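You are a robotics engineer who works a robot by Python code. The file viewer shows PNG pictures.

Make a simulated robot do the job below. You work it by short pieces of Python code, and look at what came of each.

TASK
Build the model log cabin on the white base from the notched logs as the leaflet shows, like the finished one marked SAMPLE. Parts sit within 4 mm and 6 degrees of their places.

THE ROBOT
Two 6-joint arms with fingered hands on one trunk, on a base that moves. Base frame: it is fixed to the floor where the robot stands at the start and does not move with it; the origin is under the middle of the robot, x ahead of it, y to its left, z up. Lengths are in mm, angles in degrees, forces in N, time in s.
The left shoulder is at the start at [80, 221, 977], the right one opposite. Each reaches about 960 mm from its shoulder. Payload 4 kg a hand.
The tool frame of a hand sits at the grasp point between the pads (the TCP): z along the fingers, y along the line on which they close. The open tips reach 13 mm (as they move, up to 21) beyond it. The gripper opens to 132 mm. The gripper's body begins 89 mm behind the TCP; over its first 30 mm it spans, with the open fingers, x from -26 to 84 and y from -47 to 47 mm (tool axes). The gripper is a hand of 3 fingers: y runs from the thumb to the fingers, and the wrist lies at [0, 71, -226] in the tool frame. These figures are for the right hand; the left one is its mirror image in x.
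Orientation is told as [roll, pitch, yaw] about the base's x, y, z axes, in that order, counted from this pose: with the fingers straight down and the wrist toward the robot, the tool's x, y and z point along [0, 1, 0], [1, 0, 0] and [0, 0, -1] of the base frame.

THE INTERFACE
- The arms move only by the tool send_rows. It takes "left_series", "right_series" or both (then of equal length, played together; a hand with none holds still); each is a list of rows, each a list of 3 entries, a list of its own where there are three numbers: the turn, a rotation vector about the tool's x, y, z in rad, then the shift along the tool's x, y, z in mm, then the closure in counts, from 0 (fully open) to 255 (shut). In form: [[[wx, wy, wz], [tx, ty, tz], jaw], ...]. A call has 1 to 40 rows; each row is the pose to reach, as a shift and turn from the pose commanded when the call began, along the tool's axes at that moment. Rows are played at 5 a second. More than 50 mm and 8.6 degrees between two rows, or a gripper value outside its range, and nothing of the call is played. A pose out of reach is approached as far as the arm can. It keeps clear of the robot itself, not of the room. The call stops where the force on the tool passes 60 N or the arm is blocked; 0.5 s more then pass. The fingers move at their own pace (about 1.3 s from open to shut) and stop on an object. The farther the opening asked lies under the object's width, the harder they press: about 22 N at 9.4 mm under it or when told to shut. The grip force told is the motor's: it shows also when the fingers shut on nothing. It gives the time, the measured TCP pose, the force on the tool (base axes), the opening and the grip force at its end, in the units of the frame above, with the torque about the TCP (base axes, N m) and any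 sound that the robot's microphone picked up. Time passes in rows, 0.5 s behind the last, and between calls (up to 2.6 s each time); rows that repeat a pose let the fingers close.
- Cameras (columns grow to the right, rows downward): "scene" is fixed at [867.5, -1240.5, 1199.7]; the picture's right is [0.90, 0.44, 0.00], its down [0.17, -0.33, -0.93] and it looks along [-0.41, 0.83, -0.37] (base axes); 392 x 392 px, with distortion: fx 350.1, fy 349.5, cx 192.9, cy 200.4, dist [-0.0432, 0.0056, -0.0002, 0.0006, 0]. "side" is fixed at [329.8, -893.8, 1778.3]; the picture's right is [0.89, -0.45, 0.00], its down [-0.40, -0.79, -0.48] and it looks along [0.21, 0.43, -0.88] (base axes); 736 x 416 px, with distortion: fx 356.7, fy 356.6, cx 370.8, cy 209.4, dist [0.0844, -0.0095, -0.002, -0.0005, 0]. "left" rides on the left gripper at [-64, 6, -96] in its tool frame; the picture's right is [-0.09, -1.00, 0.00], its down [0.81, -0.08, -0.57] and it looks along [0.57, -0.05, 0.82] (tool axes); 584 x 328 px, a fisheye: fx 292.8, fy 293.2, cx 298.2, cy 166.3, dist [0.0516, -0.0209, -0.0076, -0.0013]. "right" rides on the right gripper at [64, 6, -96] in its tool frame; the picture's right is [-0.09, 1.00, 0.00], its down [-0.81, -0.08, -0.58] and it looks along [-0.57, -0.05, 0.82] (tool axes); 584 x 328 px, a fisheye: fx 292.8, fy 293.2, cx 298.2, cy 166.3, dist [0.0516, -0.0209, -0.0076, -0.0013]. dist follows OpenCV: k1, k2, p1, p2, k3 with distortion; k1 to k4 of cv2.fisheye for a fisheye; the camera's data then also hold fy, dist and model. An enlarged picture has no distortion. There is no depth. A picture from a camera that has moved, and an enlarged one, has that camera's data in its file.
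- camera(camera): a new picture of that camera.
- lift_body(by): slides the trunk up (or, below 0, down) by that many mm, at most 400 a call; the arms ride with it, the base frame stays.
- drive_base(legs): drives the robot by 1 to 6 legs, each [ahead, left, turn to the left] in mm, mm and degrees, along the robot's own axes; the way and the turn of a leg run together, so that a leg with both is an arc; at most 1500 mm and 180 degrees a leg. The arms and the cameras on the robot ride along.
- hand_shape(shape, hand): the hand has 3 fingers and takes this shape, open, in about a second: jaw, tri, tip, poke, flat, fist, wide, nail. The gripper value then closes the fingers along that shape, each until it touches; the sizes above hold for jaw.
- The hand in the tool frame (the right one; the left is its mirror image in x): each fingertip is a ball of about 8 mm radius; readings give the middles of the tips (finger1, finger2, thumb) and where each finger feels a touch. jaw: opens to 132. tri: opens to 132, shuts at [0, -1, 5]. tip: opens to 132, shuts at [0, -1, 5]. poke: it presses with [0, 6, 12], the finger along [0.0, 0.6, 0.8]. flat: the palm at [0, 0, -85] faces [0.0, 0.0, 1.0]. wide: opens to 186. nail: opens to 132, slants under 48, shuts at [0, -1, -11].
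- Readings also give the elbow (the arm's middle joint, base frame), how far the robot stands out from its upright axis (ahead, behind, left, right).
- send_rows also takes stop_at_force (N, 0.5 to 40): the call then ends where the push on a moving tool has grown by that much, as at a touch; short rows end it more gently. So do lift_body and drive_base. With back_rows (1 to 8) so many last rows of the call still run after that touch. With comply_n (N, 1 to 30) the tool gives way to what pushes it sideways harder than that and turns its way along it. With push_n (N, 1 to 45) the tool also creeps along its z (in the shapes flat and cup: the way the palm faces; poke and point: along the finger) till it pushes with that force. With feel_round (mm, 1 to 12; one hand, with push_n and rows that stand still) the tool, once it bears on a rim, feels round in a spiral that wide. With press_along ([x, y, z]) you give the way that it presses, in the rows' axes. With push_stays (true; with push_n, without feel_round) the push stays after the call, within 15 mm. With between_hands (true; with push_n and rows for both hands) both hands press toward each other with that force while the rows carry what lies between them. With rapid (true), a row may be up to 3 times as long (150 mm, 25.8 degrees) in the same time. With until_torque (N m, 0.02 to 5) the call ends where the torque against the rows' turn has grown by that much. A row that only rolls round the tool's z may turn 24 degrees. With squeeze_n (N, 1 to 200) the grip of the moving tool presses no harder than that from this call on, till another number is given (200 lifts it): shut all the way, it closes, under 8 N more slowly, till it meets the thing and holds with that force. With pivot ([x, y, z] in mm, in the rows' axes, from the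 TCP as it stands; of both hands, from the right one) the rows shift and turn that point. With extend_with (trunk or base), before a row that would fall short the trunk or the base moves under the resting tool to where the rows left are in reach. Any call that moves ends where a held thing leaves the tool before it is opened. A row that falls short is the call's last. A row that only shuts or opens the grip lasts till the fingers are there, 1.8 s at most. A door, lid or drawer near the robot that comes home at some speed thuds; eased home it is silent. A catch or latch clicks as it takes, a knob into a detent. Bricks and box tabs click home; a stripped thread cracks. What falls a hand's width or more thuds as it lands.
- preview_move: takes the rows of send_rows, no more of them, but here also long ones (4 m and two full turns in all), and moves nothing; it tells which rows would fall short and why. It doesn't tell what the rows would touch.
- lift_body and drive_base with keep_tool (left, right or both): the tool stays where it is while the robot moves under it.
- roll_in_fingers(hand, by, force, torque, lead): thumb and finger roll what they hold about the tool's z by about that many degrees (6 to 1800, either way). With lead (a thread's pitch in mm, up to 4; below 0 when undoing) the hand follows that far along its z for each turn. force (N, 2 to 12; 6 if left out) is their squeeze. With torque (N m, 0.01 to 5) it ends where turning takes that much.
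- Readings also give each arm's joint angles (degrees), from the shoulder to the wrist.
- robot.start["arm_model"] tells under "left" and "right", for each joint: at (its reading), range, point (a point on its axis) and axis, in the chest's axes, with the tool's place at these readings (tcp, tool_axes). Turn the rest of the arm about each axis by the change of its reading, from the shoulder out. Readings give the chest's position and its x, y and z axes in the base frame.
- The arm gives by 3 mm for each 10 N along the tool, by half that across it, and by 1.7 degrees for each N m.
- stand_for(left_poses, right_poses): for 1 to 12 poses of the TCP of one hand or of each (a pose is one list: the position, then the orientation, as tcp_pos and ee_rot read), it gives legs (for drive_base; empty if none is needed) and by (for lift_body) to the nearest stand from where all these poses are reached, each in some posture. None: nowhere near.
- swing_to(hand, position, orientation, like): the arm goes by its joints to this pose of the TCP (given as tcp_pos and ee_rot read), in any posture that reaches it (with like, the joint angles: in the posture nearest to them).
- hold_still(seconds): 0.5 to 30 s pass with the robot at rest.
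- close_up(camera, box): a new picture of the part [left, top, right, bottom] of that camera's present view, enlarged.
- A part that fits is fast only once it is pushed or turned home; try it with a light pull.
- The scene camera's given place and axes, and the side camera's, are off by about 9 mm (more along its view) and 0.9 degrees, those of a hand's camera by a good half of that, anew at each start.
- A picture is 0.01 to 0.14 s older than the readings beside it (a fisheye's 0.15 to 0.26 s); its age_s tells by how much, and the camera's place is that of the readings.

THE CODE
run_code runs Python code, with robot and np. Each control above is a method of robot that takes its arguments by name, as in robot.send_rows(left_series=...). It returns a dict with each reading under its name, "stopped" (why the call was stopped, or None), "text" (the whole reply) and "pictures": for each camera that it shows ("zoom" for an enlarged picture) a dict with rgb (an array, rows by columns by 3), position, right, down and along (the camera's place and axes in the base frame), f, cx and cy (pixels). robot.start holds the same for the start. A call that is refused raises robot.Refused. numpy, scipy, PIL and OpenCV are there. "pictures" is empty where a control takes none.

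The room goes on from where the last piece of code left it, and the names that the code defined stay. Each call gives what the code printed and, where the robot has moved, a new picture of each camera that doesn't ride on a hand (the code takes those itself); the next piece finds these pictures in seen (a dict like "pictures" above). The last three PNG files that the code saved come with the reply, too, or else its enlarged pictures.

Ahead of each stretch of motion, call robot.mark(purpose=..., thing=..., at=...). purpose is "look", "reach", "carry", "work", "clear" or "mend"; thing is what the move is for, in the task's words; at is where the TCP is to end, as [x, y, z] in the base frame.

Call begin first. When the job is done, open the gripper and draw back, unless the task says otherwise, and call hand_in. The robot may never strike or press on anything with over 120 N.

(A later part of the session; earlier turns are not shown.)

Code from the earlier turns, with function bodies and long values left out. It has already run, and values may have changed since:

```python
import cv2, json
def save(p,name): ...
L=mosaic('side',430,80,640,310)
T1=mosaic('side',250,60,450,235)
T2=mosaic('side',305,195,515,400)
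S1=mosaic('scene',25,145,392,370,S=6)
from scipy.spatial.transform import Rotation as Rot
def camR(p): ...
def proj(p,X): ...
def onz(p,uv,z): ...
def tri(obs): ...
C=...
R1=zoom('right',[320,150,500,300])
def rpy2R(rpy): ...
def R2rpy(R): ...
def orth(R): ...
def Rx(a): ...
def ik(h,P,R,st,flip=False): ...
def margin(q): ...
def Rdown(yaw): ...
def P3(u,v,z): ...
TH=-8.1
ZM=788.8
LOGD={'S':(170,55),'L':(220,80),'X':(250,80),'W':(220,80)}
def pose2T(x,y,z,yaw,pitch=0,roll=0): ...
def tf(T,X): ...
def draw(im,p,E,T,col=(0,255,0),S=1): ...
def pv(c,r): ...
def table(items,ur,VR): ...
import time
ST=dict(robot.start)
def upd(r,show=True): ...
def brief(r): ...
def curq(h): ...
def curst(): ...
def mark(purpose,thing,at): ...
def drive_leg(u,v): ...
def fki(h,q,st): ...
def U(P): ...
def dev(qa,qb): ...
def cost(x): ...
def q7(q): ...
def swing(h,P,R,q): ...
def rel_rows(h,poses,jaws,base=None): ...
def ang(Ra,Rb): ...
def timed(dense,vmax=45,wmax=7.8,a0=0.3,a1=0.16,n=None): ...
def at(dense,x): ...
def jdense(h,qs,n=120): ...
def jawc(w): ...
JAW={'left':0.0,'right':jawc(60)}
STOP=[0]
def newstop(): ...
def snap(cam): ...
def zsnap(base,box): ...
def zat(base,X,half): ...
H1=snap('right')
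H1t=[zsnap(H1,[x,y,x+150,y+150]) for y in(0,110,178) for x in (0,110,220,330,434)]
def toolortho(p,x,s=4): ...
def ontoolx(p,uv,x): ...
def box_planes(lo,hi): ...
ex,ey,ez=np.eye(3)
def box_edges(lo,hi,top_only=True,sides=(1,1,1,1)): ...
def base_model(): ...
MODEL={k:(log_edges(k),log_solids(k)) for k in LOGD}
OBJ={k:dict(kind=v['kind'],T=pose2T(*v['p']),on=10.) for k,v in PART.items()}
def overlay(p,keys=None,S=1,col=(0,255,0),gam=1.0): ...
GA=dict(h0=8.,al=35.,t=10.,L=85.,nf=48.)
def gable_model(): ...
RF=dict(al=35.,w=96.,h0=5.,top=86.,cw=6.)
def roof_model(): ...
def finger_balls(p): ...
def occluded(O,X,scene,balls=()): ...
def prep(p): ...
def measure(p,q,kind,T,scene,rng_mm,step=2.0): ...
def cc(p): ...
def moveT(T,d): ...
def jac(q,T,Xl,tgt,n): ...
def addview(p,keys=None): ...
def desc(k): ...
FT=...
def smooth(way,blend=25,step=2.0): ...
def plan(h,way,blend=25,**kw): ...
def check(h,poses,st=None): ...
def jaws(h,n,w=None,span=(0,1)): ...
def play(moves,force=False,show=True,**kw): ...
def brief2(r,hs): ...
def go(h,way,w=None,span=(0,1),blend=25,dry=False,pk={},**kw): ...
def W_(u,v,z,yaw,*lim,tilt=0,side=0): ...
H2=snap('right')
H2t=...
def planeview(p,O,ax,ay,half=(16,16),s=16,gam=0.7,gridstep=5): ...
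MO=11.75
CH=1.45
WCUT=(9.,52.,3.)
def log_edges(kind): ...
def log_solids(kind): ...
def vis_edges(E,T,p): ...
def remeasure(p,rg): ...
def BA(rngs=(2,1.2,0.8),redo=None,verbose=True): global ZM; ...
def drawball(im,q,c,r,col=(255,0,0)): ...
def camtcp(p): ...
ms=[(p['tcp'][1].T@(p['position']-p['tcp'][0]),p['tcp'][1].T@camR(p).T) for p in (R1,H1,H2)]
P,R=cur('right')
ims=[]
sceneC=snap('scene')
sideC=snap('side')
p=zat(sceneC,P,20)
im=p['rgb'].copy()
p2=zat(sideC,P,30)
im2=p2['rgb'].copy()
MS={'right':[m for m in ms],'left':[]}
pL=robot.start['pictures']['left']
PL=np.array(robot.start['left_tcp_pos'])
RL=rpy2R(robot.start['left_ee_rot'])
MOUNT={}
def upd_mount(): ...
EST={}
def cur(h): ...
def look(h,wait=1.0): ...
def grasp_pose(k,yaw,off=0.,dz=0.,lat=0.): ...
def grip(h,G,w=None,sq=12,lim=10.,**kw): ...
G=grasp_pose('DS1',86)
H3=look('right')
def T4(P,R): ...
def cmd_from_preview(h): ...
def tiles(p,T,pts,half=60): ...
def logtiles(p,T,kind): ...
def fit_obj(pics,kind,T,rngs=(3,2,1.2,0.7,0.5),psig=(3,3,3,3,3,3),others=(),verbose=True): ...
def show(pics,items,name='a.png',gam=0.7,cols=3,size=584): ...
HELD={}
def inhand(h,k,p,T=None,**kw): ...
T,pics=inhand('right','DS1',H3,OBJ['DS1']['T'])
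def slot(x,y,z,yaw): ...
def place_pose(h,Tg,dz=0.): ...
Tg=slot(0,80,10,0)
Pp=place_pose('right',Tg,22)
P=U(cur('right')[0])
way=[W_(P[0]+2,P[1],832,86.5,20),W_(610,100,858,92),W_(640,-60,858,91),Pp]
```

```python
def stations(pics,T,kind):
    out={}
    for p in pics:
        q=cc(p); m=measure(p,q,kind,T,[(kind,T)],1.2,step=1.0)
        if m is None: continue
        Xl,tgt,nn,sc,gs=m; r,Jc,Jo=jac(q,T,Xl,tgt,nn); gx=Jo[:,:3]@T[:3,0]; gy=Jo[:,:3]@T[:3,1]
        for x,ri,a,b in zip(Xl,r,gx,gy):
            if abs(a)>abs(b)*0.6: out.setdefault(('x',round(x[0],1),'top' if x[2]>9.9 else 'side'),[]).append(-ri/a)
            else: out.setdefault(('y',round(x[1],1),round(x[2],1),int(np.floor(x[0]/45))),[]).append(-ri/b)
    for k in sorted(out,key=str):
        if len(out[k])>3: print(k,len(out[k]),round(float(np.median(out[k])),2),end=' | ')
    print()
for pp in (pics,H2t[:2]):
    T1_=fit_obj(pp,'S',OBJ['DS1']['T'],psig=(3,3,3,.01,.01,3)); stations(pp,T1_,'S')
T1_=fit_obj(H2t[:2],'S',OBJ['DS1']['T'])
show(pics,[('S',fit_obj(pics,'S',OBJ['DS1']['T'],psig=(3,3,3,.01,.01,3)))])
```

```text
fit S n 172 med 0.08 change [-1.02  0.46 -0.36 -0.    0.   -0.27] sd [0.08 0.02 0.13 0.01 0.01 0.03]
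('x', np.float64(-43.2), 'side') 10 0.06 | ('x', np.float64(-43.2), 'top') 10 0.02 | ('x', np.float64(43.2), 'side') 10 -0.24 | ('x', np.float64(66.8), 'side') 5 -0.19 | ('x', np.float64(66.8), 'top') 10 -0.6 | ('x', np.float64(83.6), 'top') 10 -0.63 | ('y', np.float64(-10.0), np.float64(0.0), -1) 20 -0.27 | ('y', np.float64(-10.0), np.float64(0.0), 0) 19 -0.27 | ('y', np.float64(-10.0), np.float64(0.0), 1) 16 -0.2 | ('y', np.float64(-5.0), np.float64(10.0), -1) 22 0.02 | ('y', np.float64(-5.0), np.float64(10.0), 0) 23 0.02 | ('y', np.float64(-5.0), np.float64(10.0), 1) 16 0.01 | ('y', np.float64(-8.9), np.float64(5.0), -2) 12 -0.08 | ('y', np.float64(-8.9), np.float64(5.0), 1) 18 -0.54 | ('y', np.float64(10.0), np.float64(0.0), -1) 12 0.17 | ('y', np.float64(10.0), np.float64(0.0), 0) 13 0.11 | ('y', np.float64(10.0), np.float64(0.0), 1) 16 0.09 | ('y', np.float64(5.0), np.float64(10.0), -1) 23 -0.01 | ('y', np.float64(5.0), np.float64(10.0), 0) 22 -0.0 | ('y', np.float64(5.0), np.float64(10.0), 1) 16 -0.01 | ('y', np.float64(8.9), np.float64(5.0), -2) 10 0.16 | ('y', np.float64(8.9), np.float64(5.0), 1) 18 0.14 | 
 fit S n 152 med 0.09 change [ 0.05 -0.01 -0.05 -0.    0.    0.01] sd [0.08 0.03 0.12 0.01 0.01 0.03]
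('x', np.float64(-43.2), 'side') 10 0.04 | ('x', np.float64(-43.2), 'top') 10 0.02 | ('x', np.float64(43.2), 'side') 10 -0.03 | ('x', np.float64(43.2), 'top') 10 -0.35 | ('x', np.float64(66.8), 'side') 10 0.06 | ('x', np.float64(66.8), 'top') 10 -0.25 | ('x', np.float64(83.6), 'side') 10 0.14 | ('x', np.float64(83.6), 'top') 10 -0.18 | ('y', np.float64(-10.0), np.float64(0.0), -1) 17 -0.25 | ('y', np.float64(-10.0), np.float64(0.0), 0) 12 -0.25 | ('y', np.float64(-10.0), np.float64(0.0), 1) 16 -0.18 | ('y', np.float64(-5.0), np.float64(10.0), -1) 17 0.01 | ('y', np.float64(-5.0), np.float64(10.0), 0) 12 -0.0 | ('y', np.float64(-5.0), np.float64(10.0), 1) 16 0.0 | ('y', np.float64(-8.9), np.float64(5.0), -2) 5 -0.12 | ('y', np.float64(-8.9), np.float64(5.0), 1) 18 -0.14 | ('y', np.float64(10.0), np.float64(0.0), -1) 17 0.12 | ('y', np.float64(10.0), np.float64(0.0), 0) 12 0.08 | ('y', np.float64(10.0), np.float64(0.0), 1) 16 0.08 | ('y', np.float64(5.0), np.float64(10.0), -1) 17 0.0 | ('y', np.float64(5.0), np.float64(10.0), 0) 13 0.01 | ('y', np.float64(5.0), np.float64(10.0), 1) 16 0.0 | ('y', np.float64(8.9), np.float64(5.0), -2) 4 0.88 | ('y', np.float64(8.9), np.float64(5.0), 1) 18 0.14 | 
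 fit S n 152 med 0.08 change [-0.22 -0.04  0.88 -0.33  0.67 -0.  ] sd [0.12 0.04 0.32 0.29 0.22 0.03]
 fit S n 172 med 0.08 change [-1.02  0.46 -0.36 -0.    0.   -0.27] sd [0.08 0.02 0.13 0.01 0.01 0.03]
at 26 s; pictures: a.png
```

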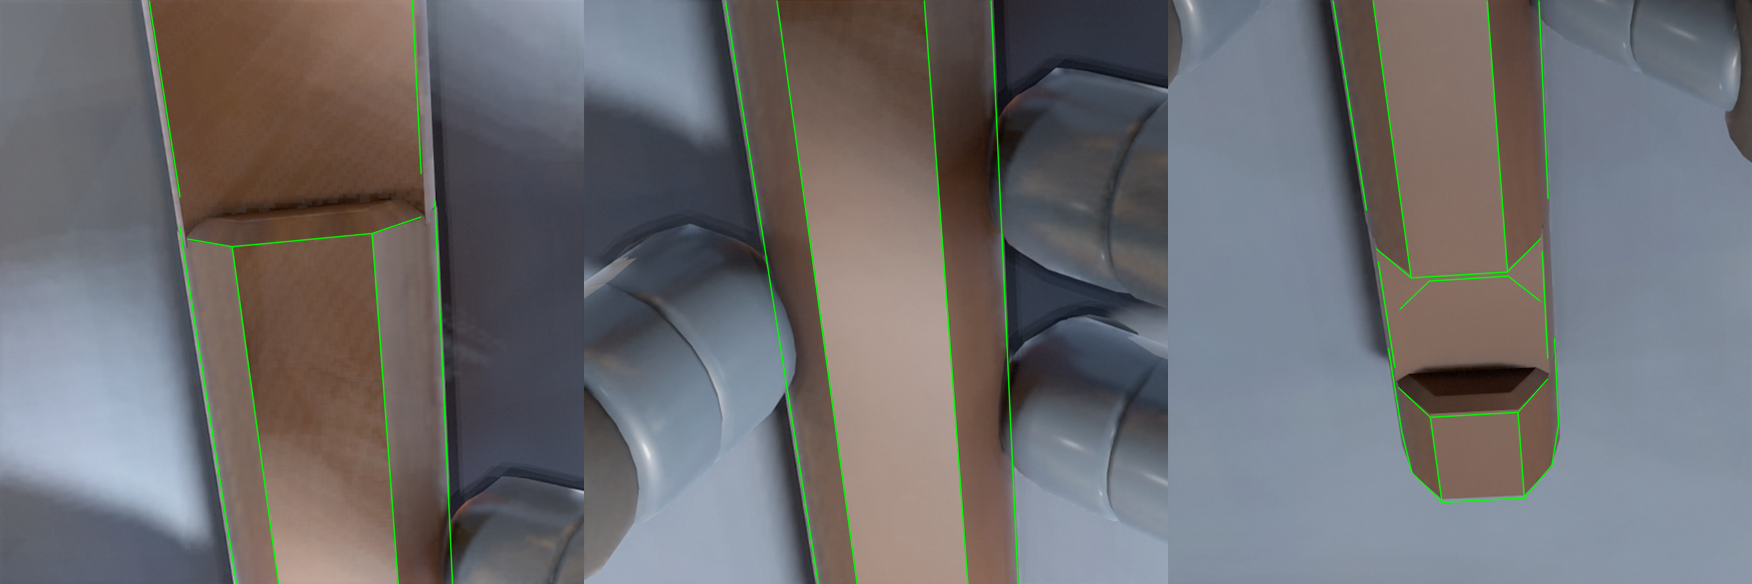

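```python
def prep(p):
    if 'g2' not in p:
        p.pop('g',None); p['g2']=cv2.GaussianBlur(p['rgb'].astype(np.float32)/130,(0,0),0.9)
    return p['g2']
SEC=np.array([(10,-1.8),(10,1.8),(8.7,5.75),(5,10),(-5,10),(-8.7,5.75),(-10,1.8),(-10,-1.8),(-8.7,-5.75),(-5,-10),(5,-10),(8.7,-5.75)],float)
NS=len(SEC); NF=[]
for i in range(NS):
    t=SEC[(i+1)%NS]-SEC[i]; NF.append(np.array([0,t[1],-t[0]])/np.linalg.norm(t))
def log_edges(kind):
    Lg,nc=LOGD[kind]; h=Lg/2; E=[]; A=lambda *a: np.array(a,float)
    spans=[(-h+CH,-nc-MO),(-nc+MO,nc-MO),(nc+MO,h-CH)]
    for i in range(NS):
        y,z=SEC[i]; sp=spans
        if kind=='W' and z>0: sp=[spans[0],(-nc+MO,WCUT[0]-2),(WCUT[1]+3,nc-MO),spans[2]]
        for s in sp: E.append((A(s[0],y,z),A(s[1],y,z),NF[i-1],NF[i],abs(z)<9))
    stations=[(-h+CH,-1),(-nc-MO,1),(-nc+MO,-1),(nc-MO,1),(nc+MO,-1),(h-CH,1)]
    for j,(x,sx) in enumerate(stations):
        for i in range(NS):
            p,q=SEC[i],SEC[(i+1)%NS]; nch=(NF[i]+A(sx,0,0))/2**.5; k=(10-CH)/10
            if j not in(0,5):
                if min(abs(p[1]),abs(q[1]))<5: continue
                E.append((A(x,*p),A(x,*q),NF[i],NF[i],False)); continue
            E.append((A(x,*p),A(x,*q),NF[i],nch,False))
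            E.append((A(sx*h,*(p*k)),A(sx*h,*(q*k)),A(sx,0,0),nch,False))
    return E
def log_solids(kind):
    Lg,nc=LOGD[kind]; h=Lg/2-1; oc=[(NF[i],NF[i][1:]@SEC[i]) for i in range(NS)]
    seg=lambda a,b,extra=[]: oc+[(ex,b),(-ex,-a)]+extra
    return [seg(-h,-nc-MO+.5),seg(-nc+MO-.5,nc-MO+.5),seg(nc+MO-.5,h),seg(-h,h,[(ez,5.),(-ez,5.)])]
for k in LOGD: MODEL[k]=(log_edges(k),log_solids(k))
def stations(pics,T,kind):
    out={}
    for p in pics:
        q=cc(p); m=measure(p,q,kind,T,[(kind,T)],1.0,step=1.0)
        if m is None: continue
        Xl,tgt,nn,sc,gs=m; r,Jc,Jo=jac(q,T,Xl,tgt,nn); gx=Jo[:,:3]@T[:3,0]; gy=Jo[:,:3]@T[:3,1]
        for x,ri,a,b in zip(Xl,r,gx,gy):
            if abs(a)>abs(b)*0.6: out.setdefault(f"x{x[0]:.1f}{'t' if x[2]>9.9 else 's'}",[]).append(-ri/a)
            else: out.setdefault(f"y{x[1]:.1f},{x[2]:.1f},{int(np.floor(x[0]/45))}",[]).append(-ri/b)
    print(' | '.join(f'{k} {np.median(out[k]):.2f}' for k in sorted(out) if len(out[k])>3))
for pp in (pics,H2t[:2]):
    T1_=fit_obj(pp,'S',OBJ['DS1']['T'],psig=(3,3,3,.01,.01,3)); stations(pp,T1_,'S'); fit_obj(pp,'S',OBJ['DS1']['T'])
save(H3['rgb'][:50,:50],'a.png')
```

```text
fit S n 142 med 0.02 change [-0.93  0.45 -0.69  0.    0.   -0.26] sd [0.07 0.02 0.1  0.01 0.01 0.03]
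x-43.2s 0.04 | x-43.2t -0.02 | x43.2s 0.11 | x66.8s 0.21 | x66.8t -0.21 | x83.5t -0.18 | y-10.0,1.8,-1 -0.03 | y-10.0,1.8,0 -0.04 | y-10.0,1.8,1 0.01 | y-5.0,10.0,-1 -0.00 | y-5.0,10.0,0 -0.01 | y-5.0,10.0,1 -0.02 | y10.0,1.8,-1 0.10 | y10.0,1.8,0 0.05 | y10.0,1.8,1 0.04 | y5.0,10.0,-1 0.00 | y5.0,10.0,0 -0.00 | y5.0,10.0,1 -0.03
 fit S n 142 med 0.02 change [-1.06  0.49 -0.35  0.15  0.25 -0.28] sd [0.11 0.04 0.25 0.24 0.16 0.03]
 fit S n 125 med 0.02 change [ 0.09 -0.02 -0.15 -0.    0.    0.01] sd [0.08 0.03 0.11 0.01 0.01 0.03]
x-43.2s 0.02 | x-43.2t -0.01 | x43.2s 0.04 | x43.2t -0.30 | x66.8s 0.14 | x66.8t -0.16 | x83.5s 0.26 | x83.5t -0.08 | y-10.0,1.8,-1 -0.05 | y-10.0,1.8,0 -0.05 | y-10.0,1.8,1 -0.01 | y-5.0,10.0,-1 0.03 | y-5.0,10.0,0 0.01 | y-5.0,10.0,1 0.01 | y10.0,1.8,-1 0.03 | y10.0,1.8,0 -0.00 | y10.0,1.8,1 0.00 | y5.0,10.0,-1 0.01 | y5.0,10.0,0 0.01 | y5.0,10.0,1 0.01
 fit S n 126 med 0.02 change [ 0.05 -0.03 -0.03 -0.16  0.11  0.01] sd [0.11 0.04 0.29 0.3  0.2  0.03]
at 26 s; pictures: a.png
```

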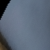

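```python
BA((1.2,0.8),verbose=True)
T,pics=inhand('right','DS1',H3,OBJ['DS1']['T'])
Tg=slot(0,80,10,0); Pp=place_pose('right',Tg,22)
P=U(cur('right')[0])
way=[W_(P[0]+2,P[1],832,86.5,20),W_(610,100,858,92),W_(640,-60,858,91),Pp]
mark('carry','short dark log',place_pose('right',Tg)[0])
r=go('right',way,blend=40)
H4=look('right'); print('target',U(Pp[0]),'commanded',U(cmd_from_preview('right')))
T,pics=inhand('right','DS1',H4)
def basetiles(p,half=65):
    Tb=OBJ['base']['T']
    return tiles(p,Tb,[(55,90,10),(-55,90,10),(55,-90,10),(-55,-90,10),(0,130,0),(0,-130,0),(55,0,10),(-55,0,10)],half)
bt=basetiles(H4)
Tb=fit_obj(bt,'base',OBJ['base']['T'],psig=(2,2,2,.2,.2,.3),others=[('S',T)])
show(pics+bt,[('S',T),('base',Tb)],cols=4,size=440)
```

```text
ZM 790.82 +- 1.62 median mm {'side': 0.1, 'scene': 0.16, 'right': 0.11}
side [-0.74 -9.8   2.37  0.02 -0.16  0.66] [1.21 1.06 1.48 0.02 0.05 0.08]
scene [-0.79  7.63  6.82  0.74 -0.74 -0.17] [1.92 1.53 0.78 0.01 0.08 0.03]
right [-1.56  3.14  2.55  0.22  0.44  0.09] [0.52 1.03 1.39 0.06 0.08 0.09]
left [0. 0. 0. 0. 0. 0.] [3.  3.  5.  0.3 0.3 0.3]
(1, 'right') [-0.01 -0.36  0.32  0.07 -0.01  0.03]
(0, 'right') [-0.11  0.1  -0.06 -0.01  0.05  0.02]
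(2, 'right') [ 0.06  0.39 -0.22 -0.04  0.01 -0.04]
base [ 641.1  -188.9   802.78   -0.19] [0.57 0.64 1.62 0.02 0.02 0.09]
 fit S n 144 med 0.02 change [-1.14  0.4  -0.28  0.14  0.28 -0.31] sd [0.11 0.04 0.24 0.24 0.16 0.03]
 in hand: centre [-0.92 -1.03  5.85] axis [-57.3   -0.23   0.27] up [ -0.27  -0.37 -57.3 ]
right: 13 rows, min margin 2.3 at row 2, last 17.7, min elbow 53, max joint step 6
t=29.0 stopped=None chest z 1461.2
 r uvz=[ 641.5 -107.9  838.4] rpy=[-0.2  0.4 90. ] F=[-0.6, 0.2, -0.5] w=16.9 g=12.4 q=[-14.8  17.5  70.6 -39.2 -97.7 -77.3]
 right_touch: [[12.5, 7.6, 5.6], [-10.6, 8.5, 6.0], [0.2, -9.5, 4.5]]
 right joints allow a turn about the tool's z of: [40.0, -90.0]
right by camera [ 641.58 -107.66  840.27] [-0.22  0.25 90.09] minus reading [0.08 0.22 1.87]
target [ 640.4 -107.8  840.6] commanded [ 640.2 -108.   839.9]
 fit S n 140 med 0.02 change [ 0.24  0.21 -2.06 -2.45  0.09 -0.11] sd [0.12 0.04 0.26 0.26 0.17 0.03]
 in hand: centre [-1.15 -0.81  7.91] axis [-57.3   -0.34   0.36] up [ -0.37   2.07 -57.26]
 fit base n 357 med 0.09 change [-0.76 -0.35  0.29 -0.01  0.01 -0.03] sd [0.03 0.06 0.05 0.03 0.04 0.02]
at 29 s; pictures: scene, side, a.png
```

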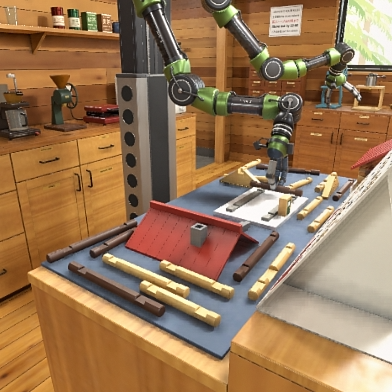

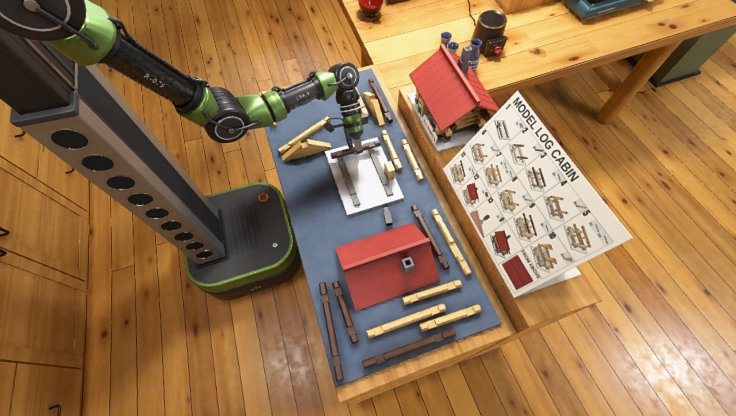

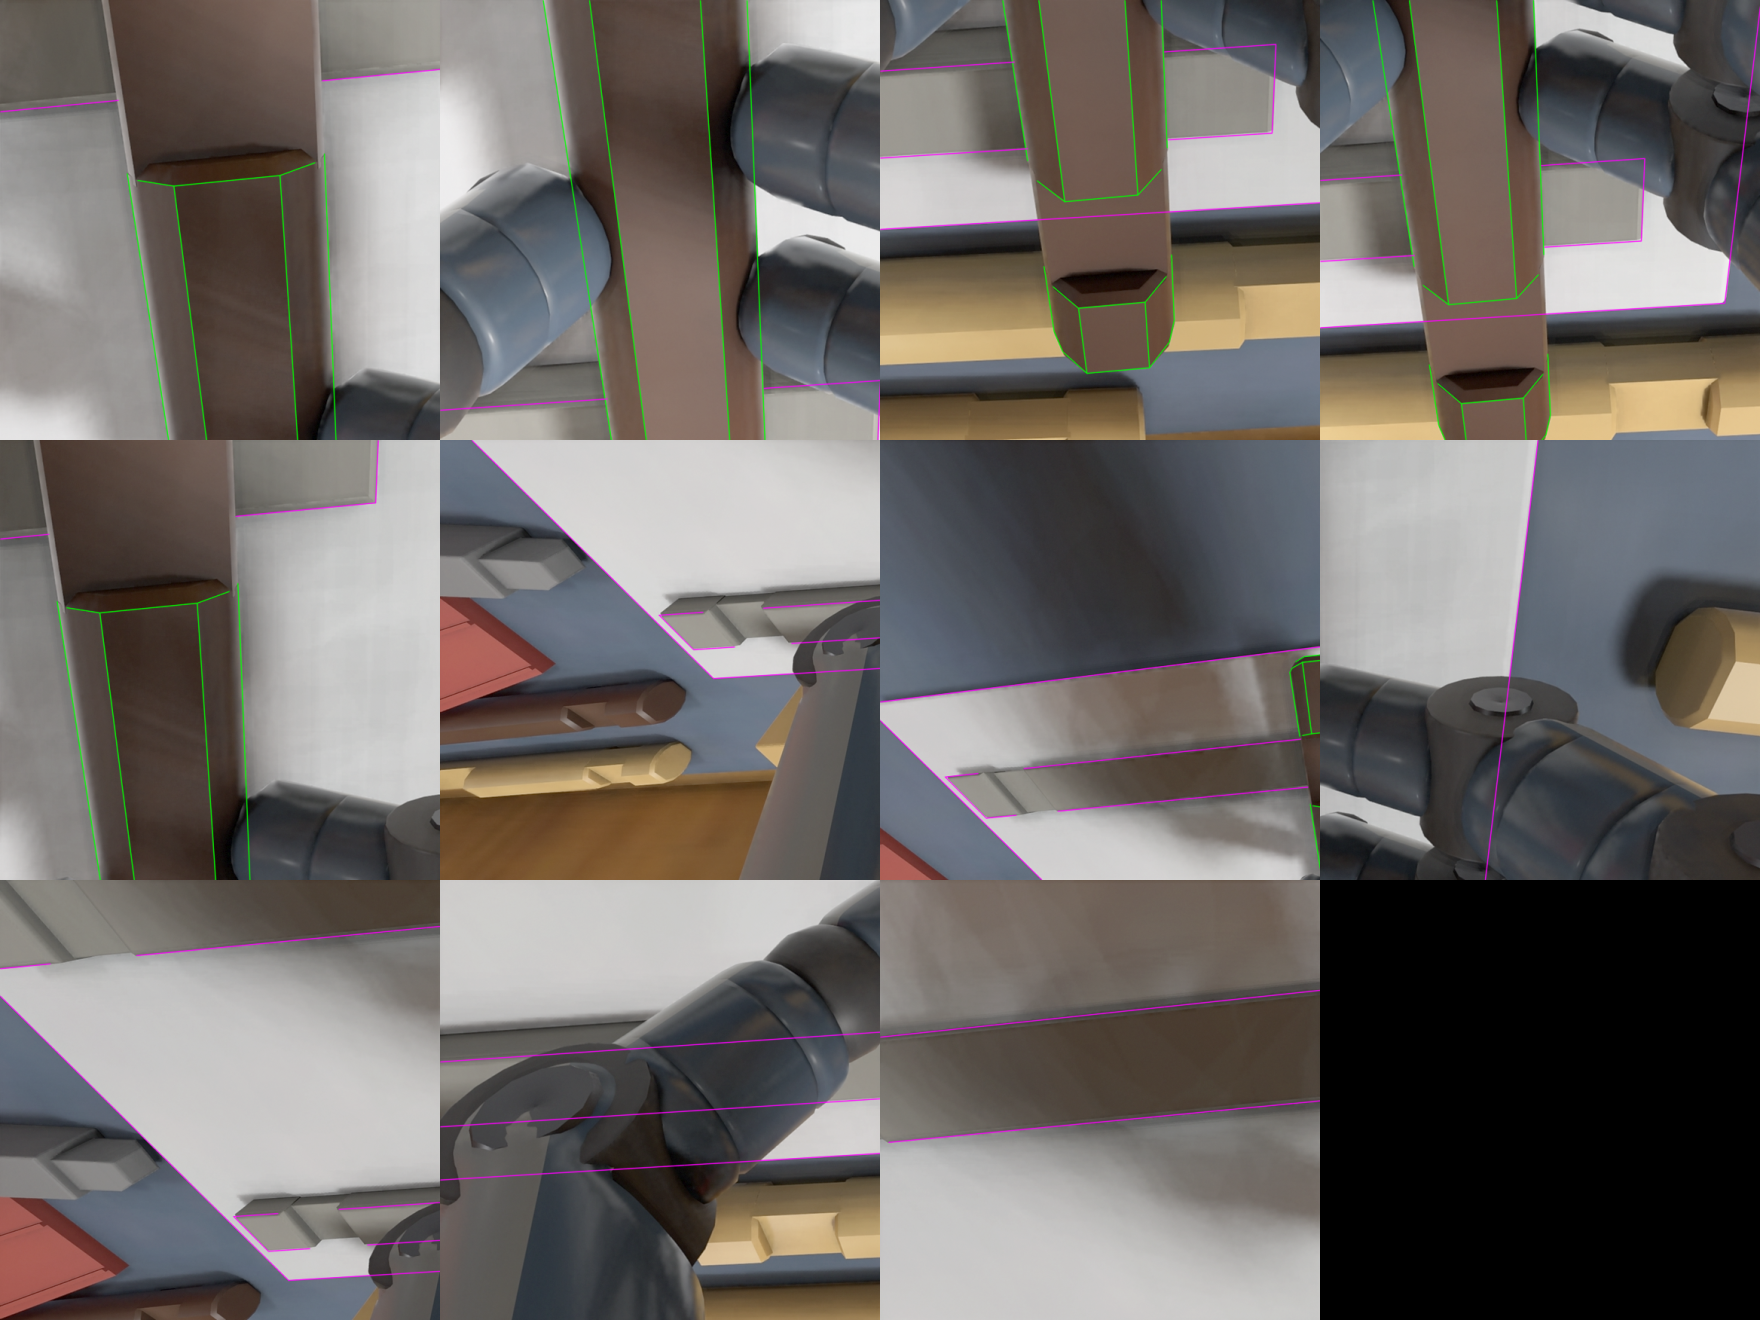

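```python
def place_pose(h,Tg,dz=0.,keeproll=True):
    H=HELD[h][1]; Tg=Tg.copy()
    if keeproll:
        Rl=cur(h)[1]@H[:3,:3]; s=np.sign(Tg[2,2]); ro=np.degrees(np.arctan2(Rl[2,1]*s,Rl[2,2]*s))
        if abs(ro)<8: Tg[:3,:3]=Tg[:3,:3]@Rx(ro)
    Tt=Tg@np.linalg.inv(H); return Tt[:3,3]+[0,0,dz],Tt[:3,:3]
def lower(h,Tg,dz=0.2,f=4,above=9):
    Pf=place_pose(h,Tg,dz); Pa=place_pose(h,Tg,above)
    way=([(Pa[0],Pa[1],6.)] if cur(h)[0][2]>Pa[0][2]+2 else [])+[(Pf[0],Pf[1],3.5)]
    ps=plan(h,way,blend=4,a0=0.6,a1=0.4); check(h,ps); print('goal',U(Pf[0]))
    return play({h:(ps,jaws(h,len(ps)))},stop_at_force=f)
Tg=Tb@pose2T(0,80,10,0)
r=lower('right',Tg)
H5=look('right')
T,pics=inhand('right','DS1',H5); bt=basetiles(H5)
Tb=fit_obj(bt,'base',OBJ['base']['T'],psig=(2,2,2,.2,.2,.3),others=[('S',T)])
def inbase(T,Tb):
    D=np.linalg.inv(Tb)@T; s=np.sign(D[2,2])
    with np.printoptions(precision=2): print(' in base frame',D[:3,3],'yaw',round(np.degrees(np.arctan2(D[1,0],D[0,0])),2),'pitch',round(np.degrees(np.arcsin(D[2,0])),2),'roll',round(np.degrees(np.arctan2(D[2,1]*s,D[2,2]*s)),2))
    return D
inbase(T,Tb)
show(pics,[('S',T),('base',Tb)],size=400)
```

```text
right: 7 rows, min margin 18.0 at row 0, last 20.5, min elbow 66, max joint step 1
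goal [ 639.4 -108.4  821.1]
t=30.7 stopped=stopped in row 6 (right hand): the force on the tool changed by as much as was asked; the commanded pose now lies on the row's line, as far along as the tool got chest z 1461.2
 r uvz=[ 639.7 -108.5  829. ] rpy=[-0.2  0.4 90. ] F=[0.6, -0.1, 1.2] w=11.8 g=5.1 q=[-14.9  17.4  68.9 -39.  -96.4 -76. ]
 right_touch: [None, None, [0.6, -6.6, 9.2]]
 right joints allow a turn about the tool's z of: [40.0, -90.0]
 stopped in row 6 (right hand): the force on the tool changed by as much as was asked; the commanded pose now lies on the row's line, as far along as the tool got
right by camera [ 639.09 -108.46  828.61] [-0.24  0.4  90.  ] minus reading [-0.57 -0.   -0.39]
 fit S n 71 med 0.05 change [ 2.66  0.03 -5.74  2.77 -4.72  0.45] sd [0.14 0.04 0.36 0.32 0.23 0.05]
 in hand: centre [-3.78 -1.01 13.67] axis [-57.13   0.17  -4.35] up [  4.35  -0.69 -57.13]
 fit base n 293 med 0.08 change [-0.27 -0.37 -0.18 -0.1  -0.   -0.11] sd [0.03 0.06 0.06 0.03 0.04 0.02]
 in base frame [ 1.68 79.69 12.54] yaw 0.49 pitch 4.61 roll 0.39
at 31 s; pictures: scene, side, a.png
```

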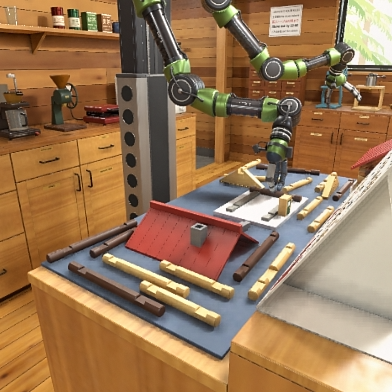

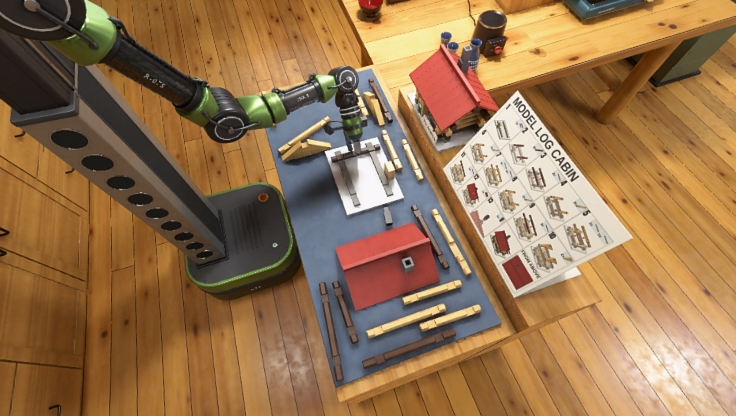

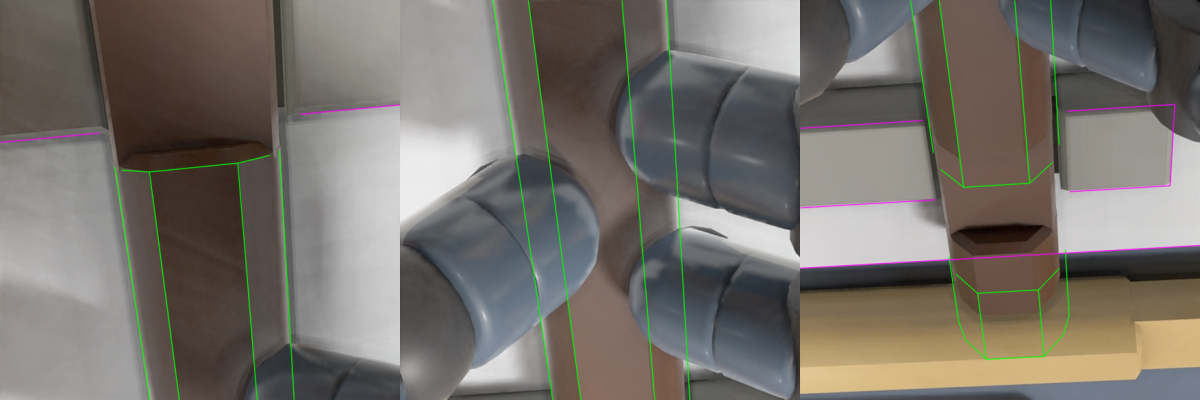

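```python
T=fit_obj(pics,'S',Tb@pose2T(0,80,10,0)); inbase(T,Tb)
show(pics,[('S',T),('base',Tb)],size=500)
print(ST['right_fingertips'])
```

```text
fit S n 113 med 0.03 change [ 0.79 -0.62  0.45 -0.22  0.01  0.02] sd [0.13 0.04 0.29 0.27 0.19 0.03]
 in base frame [ 0.79 79.38 10.45] yaw 0.02 pitch -0.01 roll -0.22
[[12.1, 10.7, 4.3], [-11.9, 10.0, 4.3], [0.0, -11.6, 1.3]]
at 31 s; pictures: a.png
```

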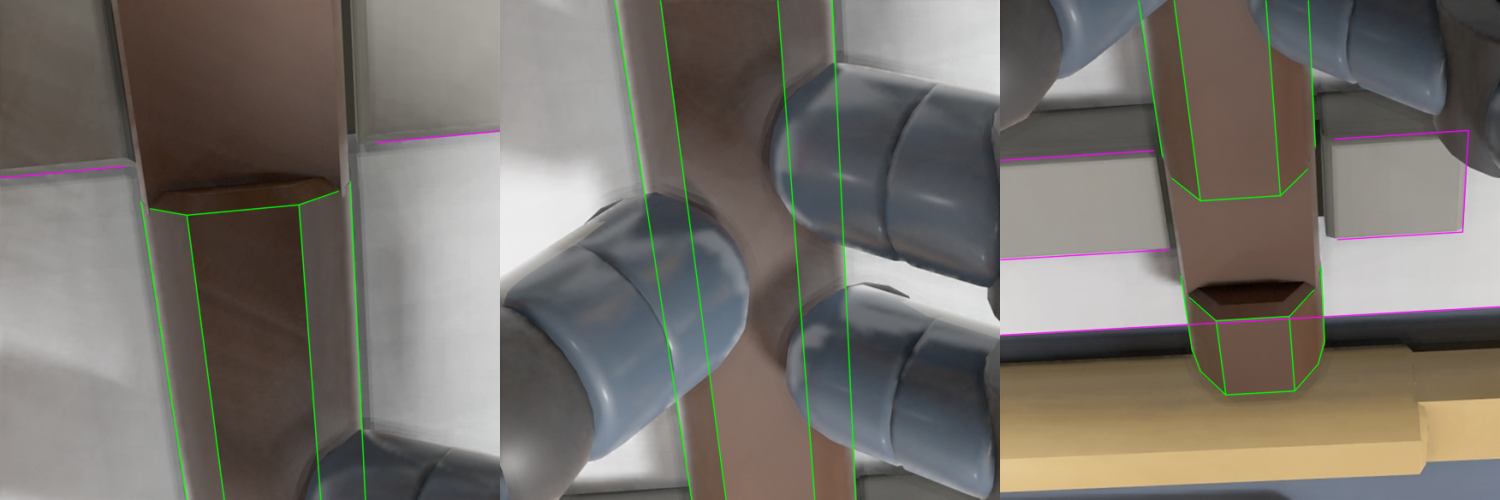

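```python
OBJ['DS1_']=dict(kind='S',T=OBJ['base']['T']@inbase(T,Tb),on=None,ts=0.3)
def t3(obs): 
    X,e=tri([(cc(p),uv) for p,uv in obs]); return U(X),np.round(e,1)
for k in ('s1','s2','s3','s4','r1','r2','r3','door1','door2'): print(k,*t3(C[k]))
print('ridge near',*t3([(T2,(226,430)),(S1,(765,333))]))
print('ridge far',*t3([(T2,(748,275)),(S1,(1292,486))]))
print('G2 peak',*t3([(T1,(343,478)),(H1t[3],(333,322)),(S1,(1330,143))]))
print('G2 peak',*t3([(T1,(306,488)),(H1t[3],(391,243)),(S1,(1293,137))]))
def fit_params(pics,k,build,D,names,steps,rngs=(4,3,2,1.2,0.8),psig=(5,5,.1,.02,.02,2)):
    kind=OBJ[k]['kind']
    for rg in rngs:
        MODEL[kind]=build(); T=OBJ[k]['T']; rows=[];rs=[];ws=[]
        E0_=MODEL[kind][0]; dE=[]
        for n_ in names:
            D[n_]+=0.1; dE.append(build()[0]); D[n_]-=0.1
        for p in pics:
            q=cc(p); scene=[(OBJ[j]['kind'],OBJ[j]['T']) for j in OBJ if OBJ[j].get('live',True)]
            m=measure(p,q,kind,T,scene,rg)
            if m is None: continue
            Xl,tgt,nn,sc,gs=m; r,Jc,Jo=jac(q,T,Xl,tgt,nn)
            A_=np.array([e[0] for e in E0_]); B_=np.array([e[1] for e in E0_]); dv=B_-A_
            f=np.clip(np.einsum('nej,ej->ne',Xl[:,None]-A_,dv)/(dv**2).sum(1),0,1); ie=np.linalg.norm(Xl[:,None]-A_-f[...,None]*dv,axis=2).argmin(1); f=f[np.arange(len(ie)),ie][:,None]
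            Jp=[(((np.array([e[0] for e in d])[ie]*(1-f)+np.array([e[1] for e in d])[ie]*f-Xl)/0.1@T[:3,:3].T)*Jo[:,:3]).sum(1) for d in dE]
            sg=np.hypot(0.7,0.15*sc); rows.append(np.c_[Jo,np.array(Jp).T] if names else Jo); rs.append(r); ws.append(1/(1+(r/(sg*max(1,rg*1.5)))**2)/sg**2*min(1,25/len(r))**0.6)
        J=np.vstack(rows); r=np.concatenate(rs); w=np.concatenate(ws)
        d=np.linalg.solve(J.T@(J*w[:,None])+np.diag(1/np.r_[psig,steps]**2),-J.T@(w*r))
        if psig[2]<0.2: d[2:5]=0
        OBJ[k]['T']=moveT(T,d[:6])
        for n_,x in zip(names,d[6:]): D[n_]+=x
    MODEL[kind]=build(); print(k,desc(k),{a:round(b,1) for a,b in D.items()},'med px',round(float(np.median(np.abs(r))),2))
for k in('G1','G2','roof'): OBJ[k]['T'][2,3]=ZM
save(np.vstack([overlay(S1,['roof','G1','G2'])[100:900,500:1950],np.pad(overlay(T1,['G1','G2'])[150:650,100:900],((0,0),(0,650),(0,0)))]),'a.png')
```

```text
in base frame [ 0.79 79.38 10.45] yaw 0.02 pitch -0.01 roll -0.22
s1 [ 637.5 -531.9  869.8] [0.4 0.4]
s2 [ 663.7 -532.6  870.8] [0.2 0.2]
s3 [ 663.9 -557.4  872.1] [0. 0.]
s4 [ 637.4 -557.   871.2] [0.2 0.2]
r1 [ 480.9 -602.3  794.9] [1.  1.  0.9]
r2 [ 730.5 -602.   797.5] [0.7 0.7]
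r3 [ 730.1 -407.5  796.4] [0.1 0.1]
door1 [ 709.2 -205.9  855.2] [1.1 1.1]
door2 [ 730.3 -242.2  853.9] [0.1 0.1]
ridge near [ 481.9 -501.7  878.4] [0.3 0.3]
ridge far [ 729.6 -509.1  878.5] [1. 1.]
G2 peak [500.4 -29.8 851.8] [0.8 0.3 1. ]
G2 peak [477.5 -30.1 852.3] [1.6 1.4 0.2]
at 31 s; pictures: a.png
```

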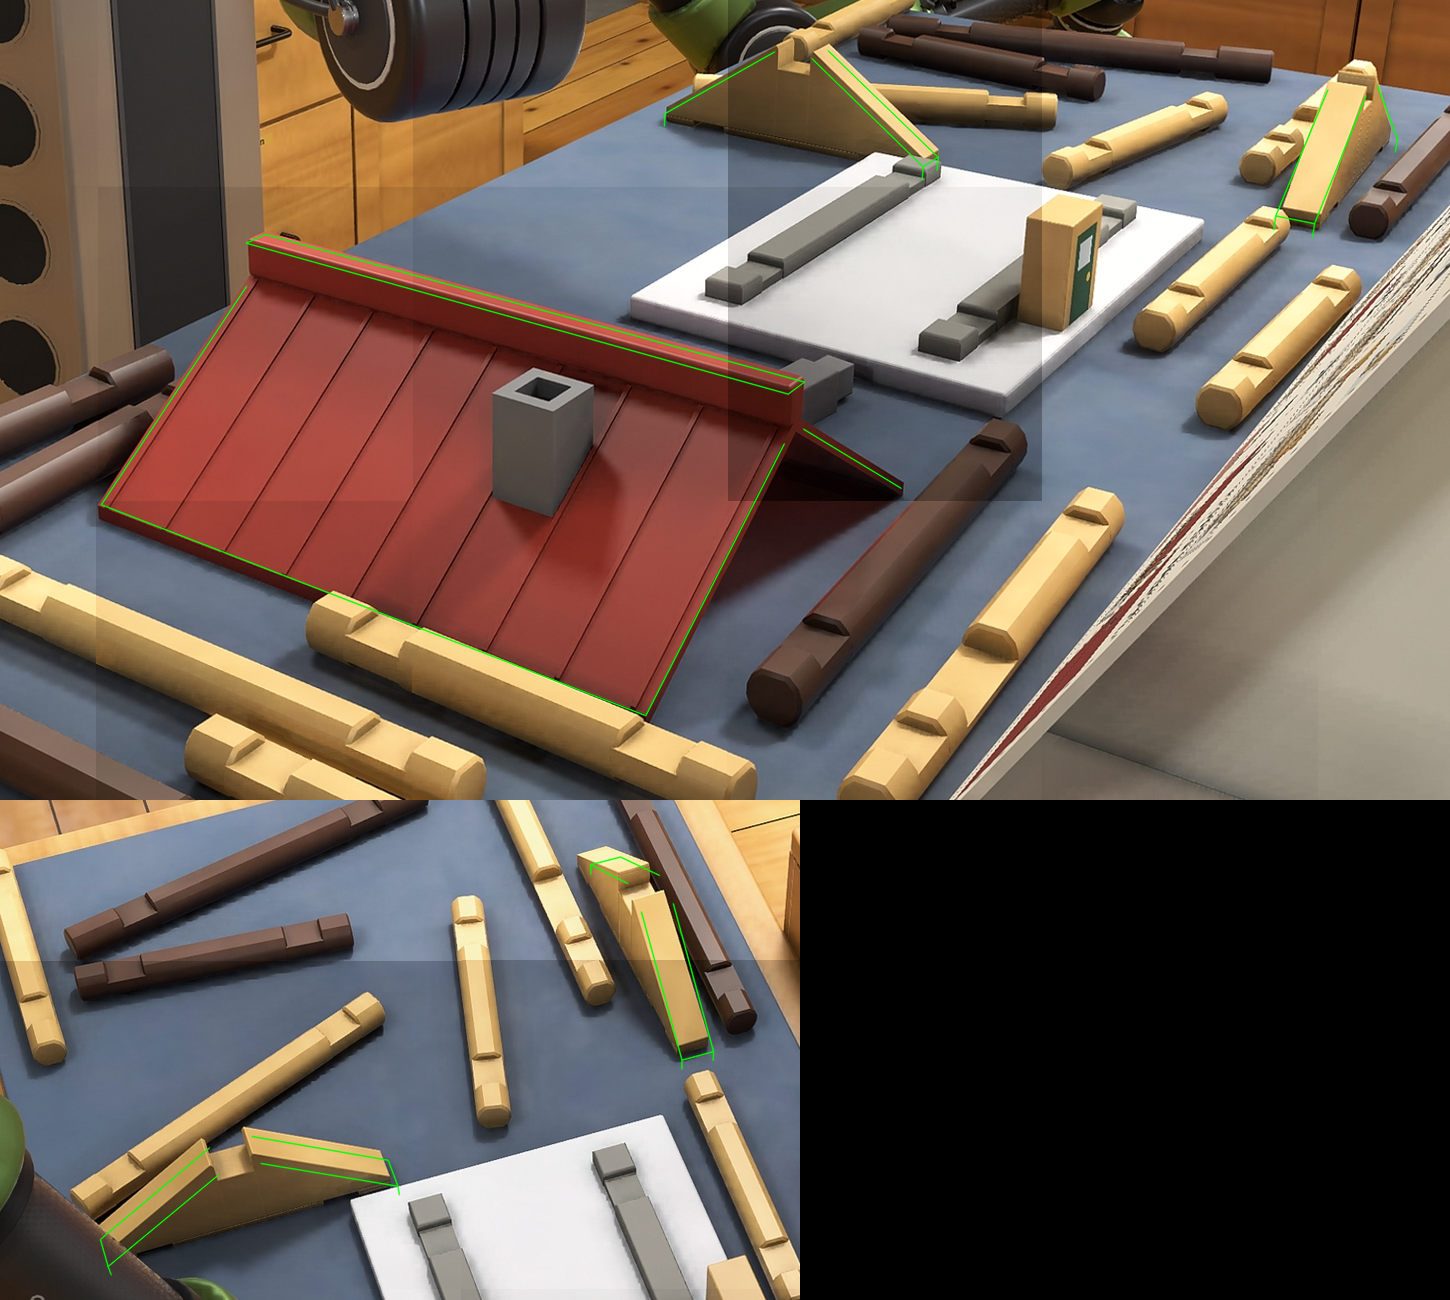

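```python
OBJ['G2']['T']=pose2T(*P3(489,-40,ZM),TH); OBJ['G1']['T']=pose2T(*P3(768,68,ZM),TH+90); GA['h0']=9.5
OBJ['DS1_']['live']=False
fit_params(FT+H1t[2:4]+H1t[7:9]+H2t[5:7],'G2',gable_model,GA,['h0','al','t','L'],[2,2,1,2])
fit_params(FT+H1t[2:4]+H1t[7:9],'G1',gable_model,GA,[],[])
fit_params(FT+[R1,H1t[0]],'roof',roof_model,RF,['h0','al','w','top','cw'],[2,2,2,2,1])
OBJ['DS1_']['live']=True
save(np.vstack([overlay(S1,['roof','G1','G2'])[100:900,500:1950],np.hstack([overlay(T1,['G1','G2'])[150:650,100:900],overlay(T2,['roof'])[150:650,170:820]])]),'a.png')
```

```text
G2 [488.4 -39.4 790.8   0.3] {'h0': np.float64(10.2), 'al': np.float64(34.8), 't': np.float64(10.1), 'L': np.float64(84.8), 'nf': 48.0} med px 0.17
G1 [769.8  69.7 790.8  90.4] {'h0': np.float64(10.2), 'al': np.float64(34.8), 't': np.float64(10.1), 'L': np.float64(84.8), 'nf': 48.0} med px 0.96
roof [ 605.4 -505.2  790.8    0.3] {'al': np.float64(35.0), 'w': np.float64(98.0), 'h0': np.float64(6.4), 'top': np.float64(88.0), 'cw': np.float64(5.5)} med px 0.14
at 31 s; pictures: a.png
```

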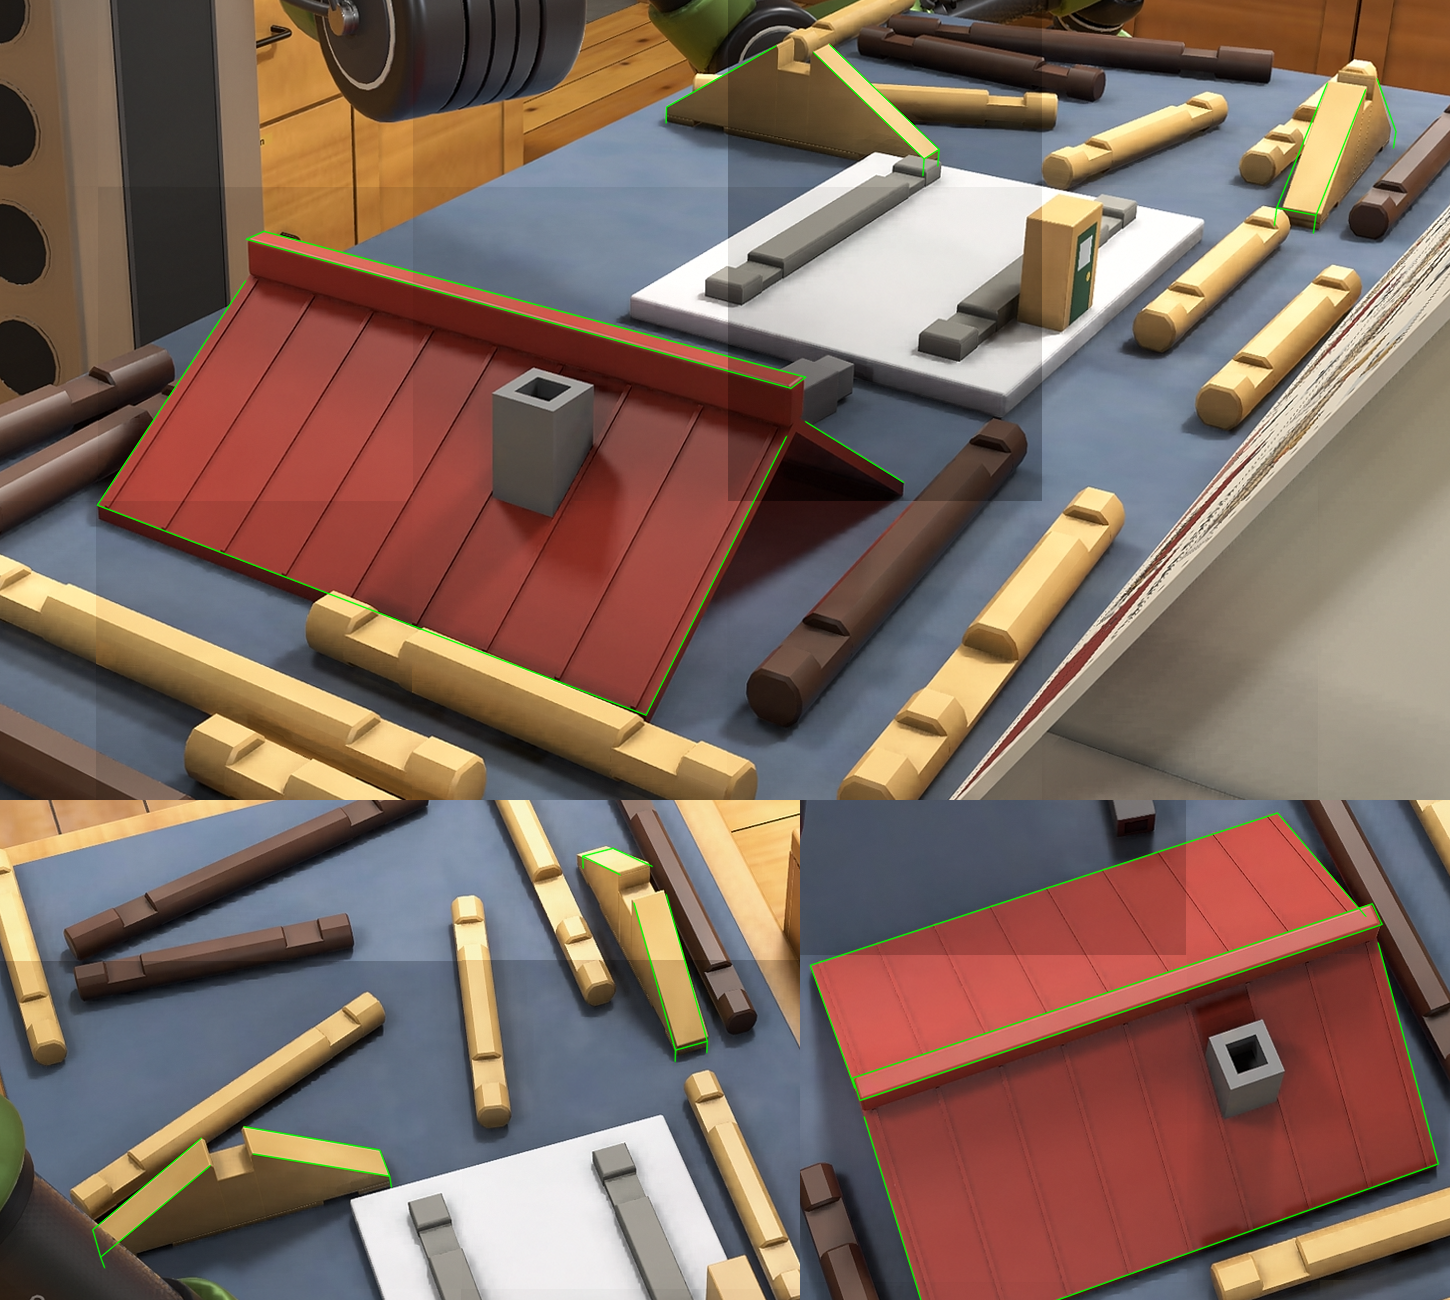

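```python
GA.update(h0=10.2,al=35.,t=10.,L=85.)
OBJ['G1']['T']=pose2T(*P3(769,69,ZM),TH+92.5)
fit_params(FT+H1t[2:4]+H1t[7:9],'G1',gable_model,GA,[],[])
OBJ['G1']['skip']=OBJ['G2']['skip']=OBJ['roof']['skip']=False
d=desc('DS2'); print(d, desc('DX3'))
st=curst()
for zc in (1461,1440,1420,1400):
    print(zc,[ (lambda s: None if s is None else (round(s[0][2]),round(margin(s[0]),1)))(ik('right',*W_(453,-618,z,1.6),st[:3]+(zc,))) for z in (802,830,850,870,900)])
```

```text
G1 [769.   72.6 790.8  92.2] {'h0': 10.2, 'al': 35.0, 't': 10.0, 'L': 85.0, 'nf': 48.0} med px 0.15
[ 453.5 -594.6  800.8  -88.3] [ 405.1 -624.9  800.9  -94.9]
1461 [None, (31, 18.1), (40, 13.0), (46, 8.9), (54, 3.8)]
1440 [(27, 20.4), (40, 12.8), (47, 8.8), (52, 5.3), (58, 0.6)]
1420 [(37, 14.6), (47, 8.8), (52, 5.3), (56, 2.1), (62, -2.2)]
1400 [(44, 10.3), (52, 5.3), (56, 2.1), (60, -0.8), (65, -4.9)]
at 31 s; pictures: none, as the robot has not moved
```

```python
L['cam']='side'
print('shelf corner',*t3([(T1,(893,183)),(H1t[12],(471,453))]))
print('leaflet low right',*t3([(L,(494,1299)),(S1,(1388,975))]))
zs_=t3([(L,(494,1299)),(S1,(1388,975))])[0][2]
print('leaflet low left',U(onz(cc(L),(76,540),zs_)))
print('sample eave',*t3([(L,(62,310)),(S1,(1961,140))]))
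print('sample eave left',U(onz(cc(T1),(952,98),t3([(L,(62,310)),(S1,(1961,140))])[0][2])))
for z in (1100,1150,1200,1250): print('leaflet top',U(onz(cc(L),(505,81),z)),U(onz(cc(L),(1159,943),z)))
```

```text
shelf corner [865.7  72.2 859.3] [0.5 0.5]
leaflet low right [ 868.3 -718.8  870.3] [0.1 0.1]
leaflet low left [ 864.4 -302.2  870.3]
sample eave [ 874.6 -226.7  960.7] [0.1 0.1]
sample eave left [874.1  21.8 960.7]
leaflet top [1039.4 -275.4 1100. ] [1042.6 -713.  1100. ]
leaflet top [ 996.5 -316.1 1150. ] [ 999.4 -721.5 1150. ]
leaflet top [ 953.6 -356.7 1200. ] [ 956.3 -730.  1200. ]
leaflet top [ 910.6 -397.3 1250. ] [ 913.1 -738.5 1250. ]
at 31 s; pictures: none, as the robot has not moved
```

```python
print('thumb mid w60',ontoolx(H1,(97.5,232.5),11),' w44',ontoolx(H2,(107.5,228.5),11),' w18',ontoolx(H3,(131,218.5),11))
print('finger mid w60',ontoolx(H1,(523.5,172.5),23),' w44',ontoolx(H2,(510,166),23),' w18',ontoolx(H3,(477,161),23))
print('finger distal w44',ontoolx(H2,(433,112),21),' w18',ontoolx(H3,(395,113),21))
pa=zsnap(H5,[70,150,230,310]); pb=zsnap(H5,[330,70,530,270])
P,R=H5['tcp']; print(H5['tips'])
a=planeview(pa,P+R@[10,-35,-40],R[:,1],-R[:,2],half=(32,40),s=8,gam=0.5); b=planeview(pb,P+R@[22,35,-40],R[:,1],-R[:,2],half=(32,40),s=8,gam=0.5)
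sc_=zat(snap('scene'),P+[0,0,60],32); c=planeview(sc_,P+R@[0,0,-60],R[:,1],-R[:,2],half=(80,80),s=4,gridstep=10)
save(np.hstack([a,b,c]),'a.png'); save(sc_,'b.png')
```

```text
thumb mid w60 [ 11.  -54.2 -53.3]  w44 [ 11.  -51.  -50.3]  w18 [ 11.  -46.5 -44.4]
finger mid w60 [ 23.   50.4 -55.8]  w44 [ 23.   47.5 -52.2]  w18 [ 23.   42.3 -46.2]
finger distal w44 [ 21.   41.6 -20.4]  w18 [ 21.   31.2 -15.2]
[[ 12.1  10.7   4.3]
 [-11.9  10.    4.3]
 [  0.  -11.6   1.3]]
at 31 s; pictures: a.png, b.png
```

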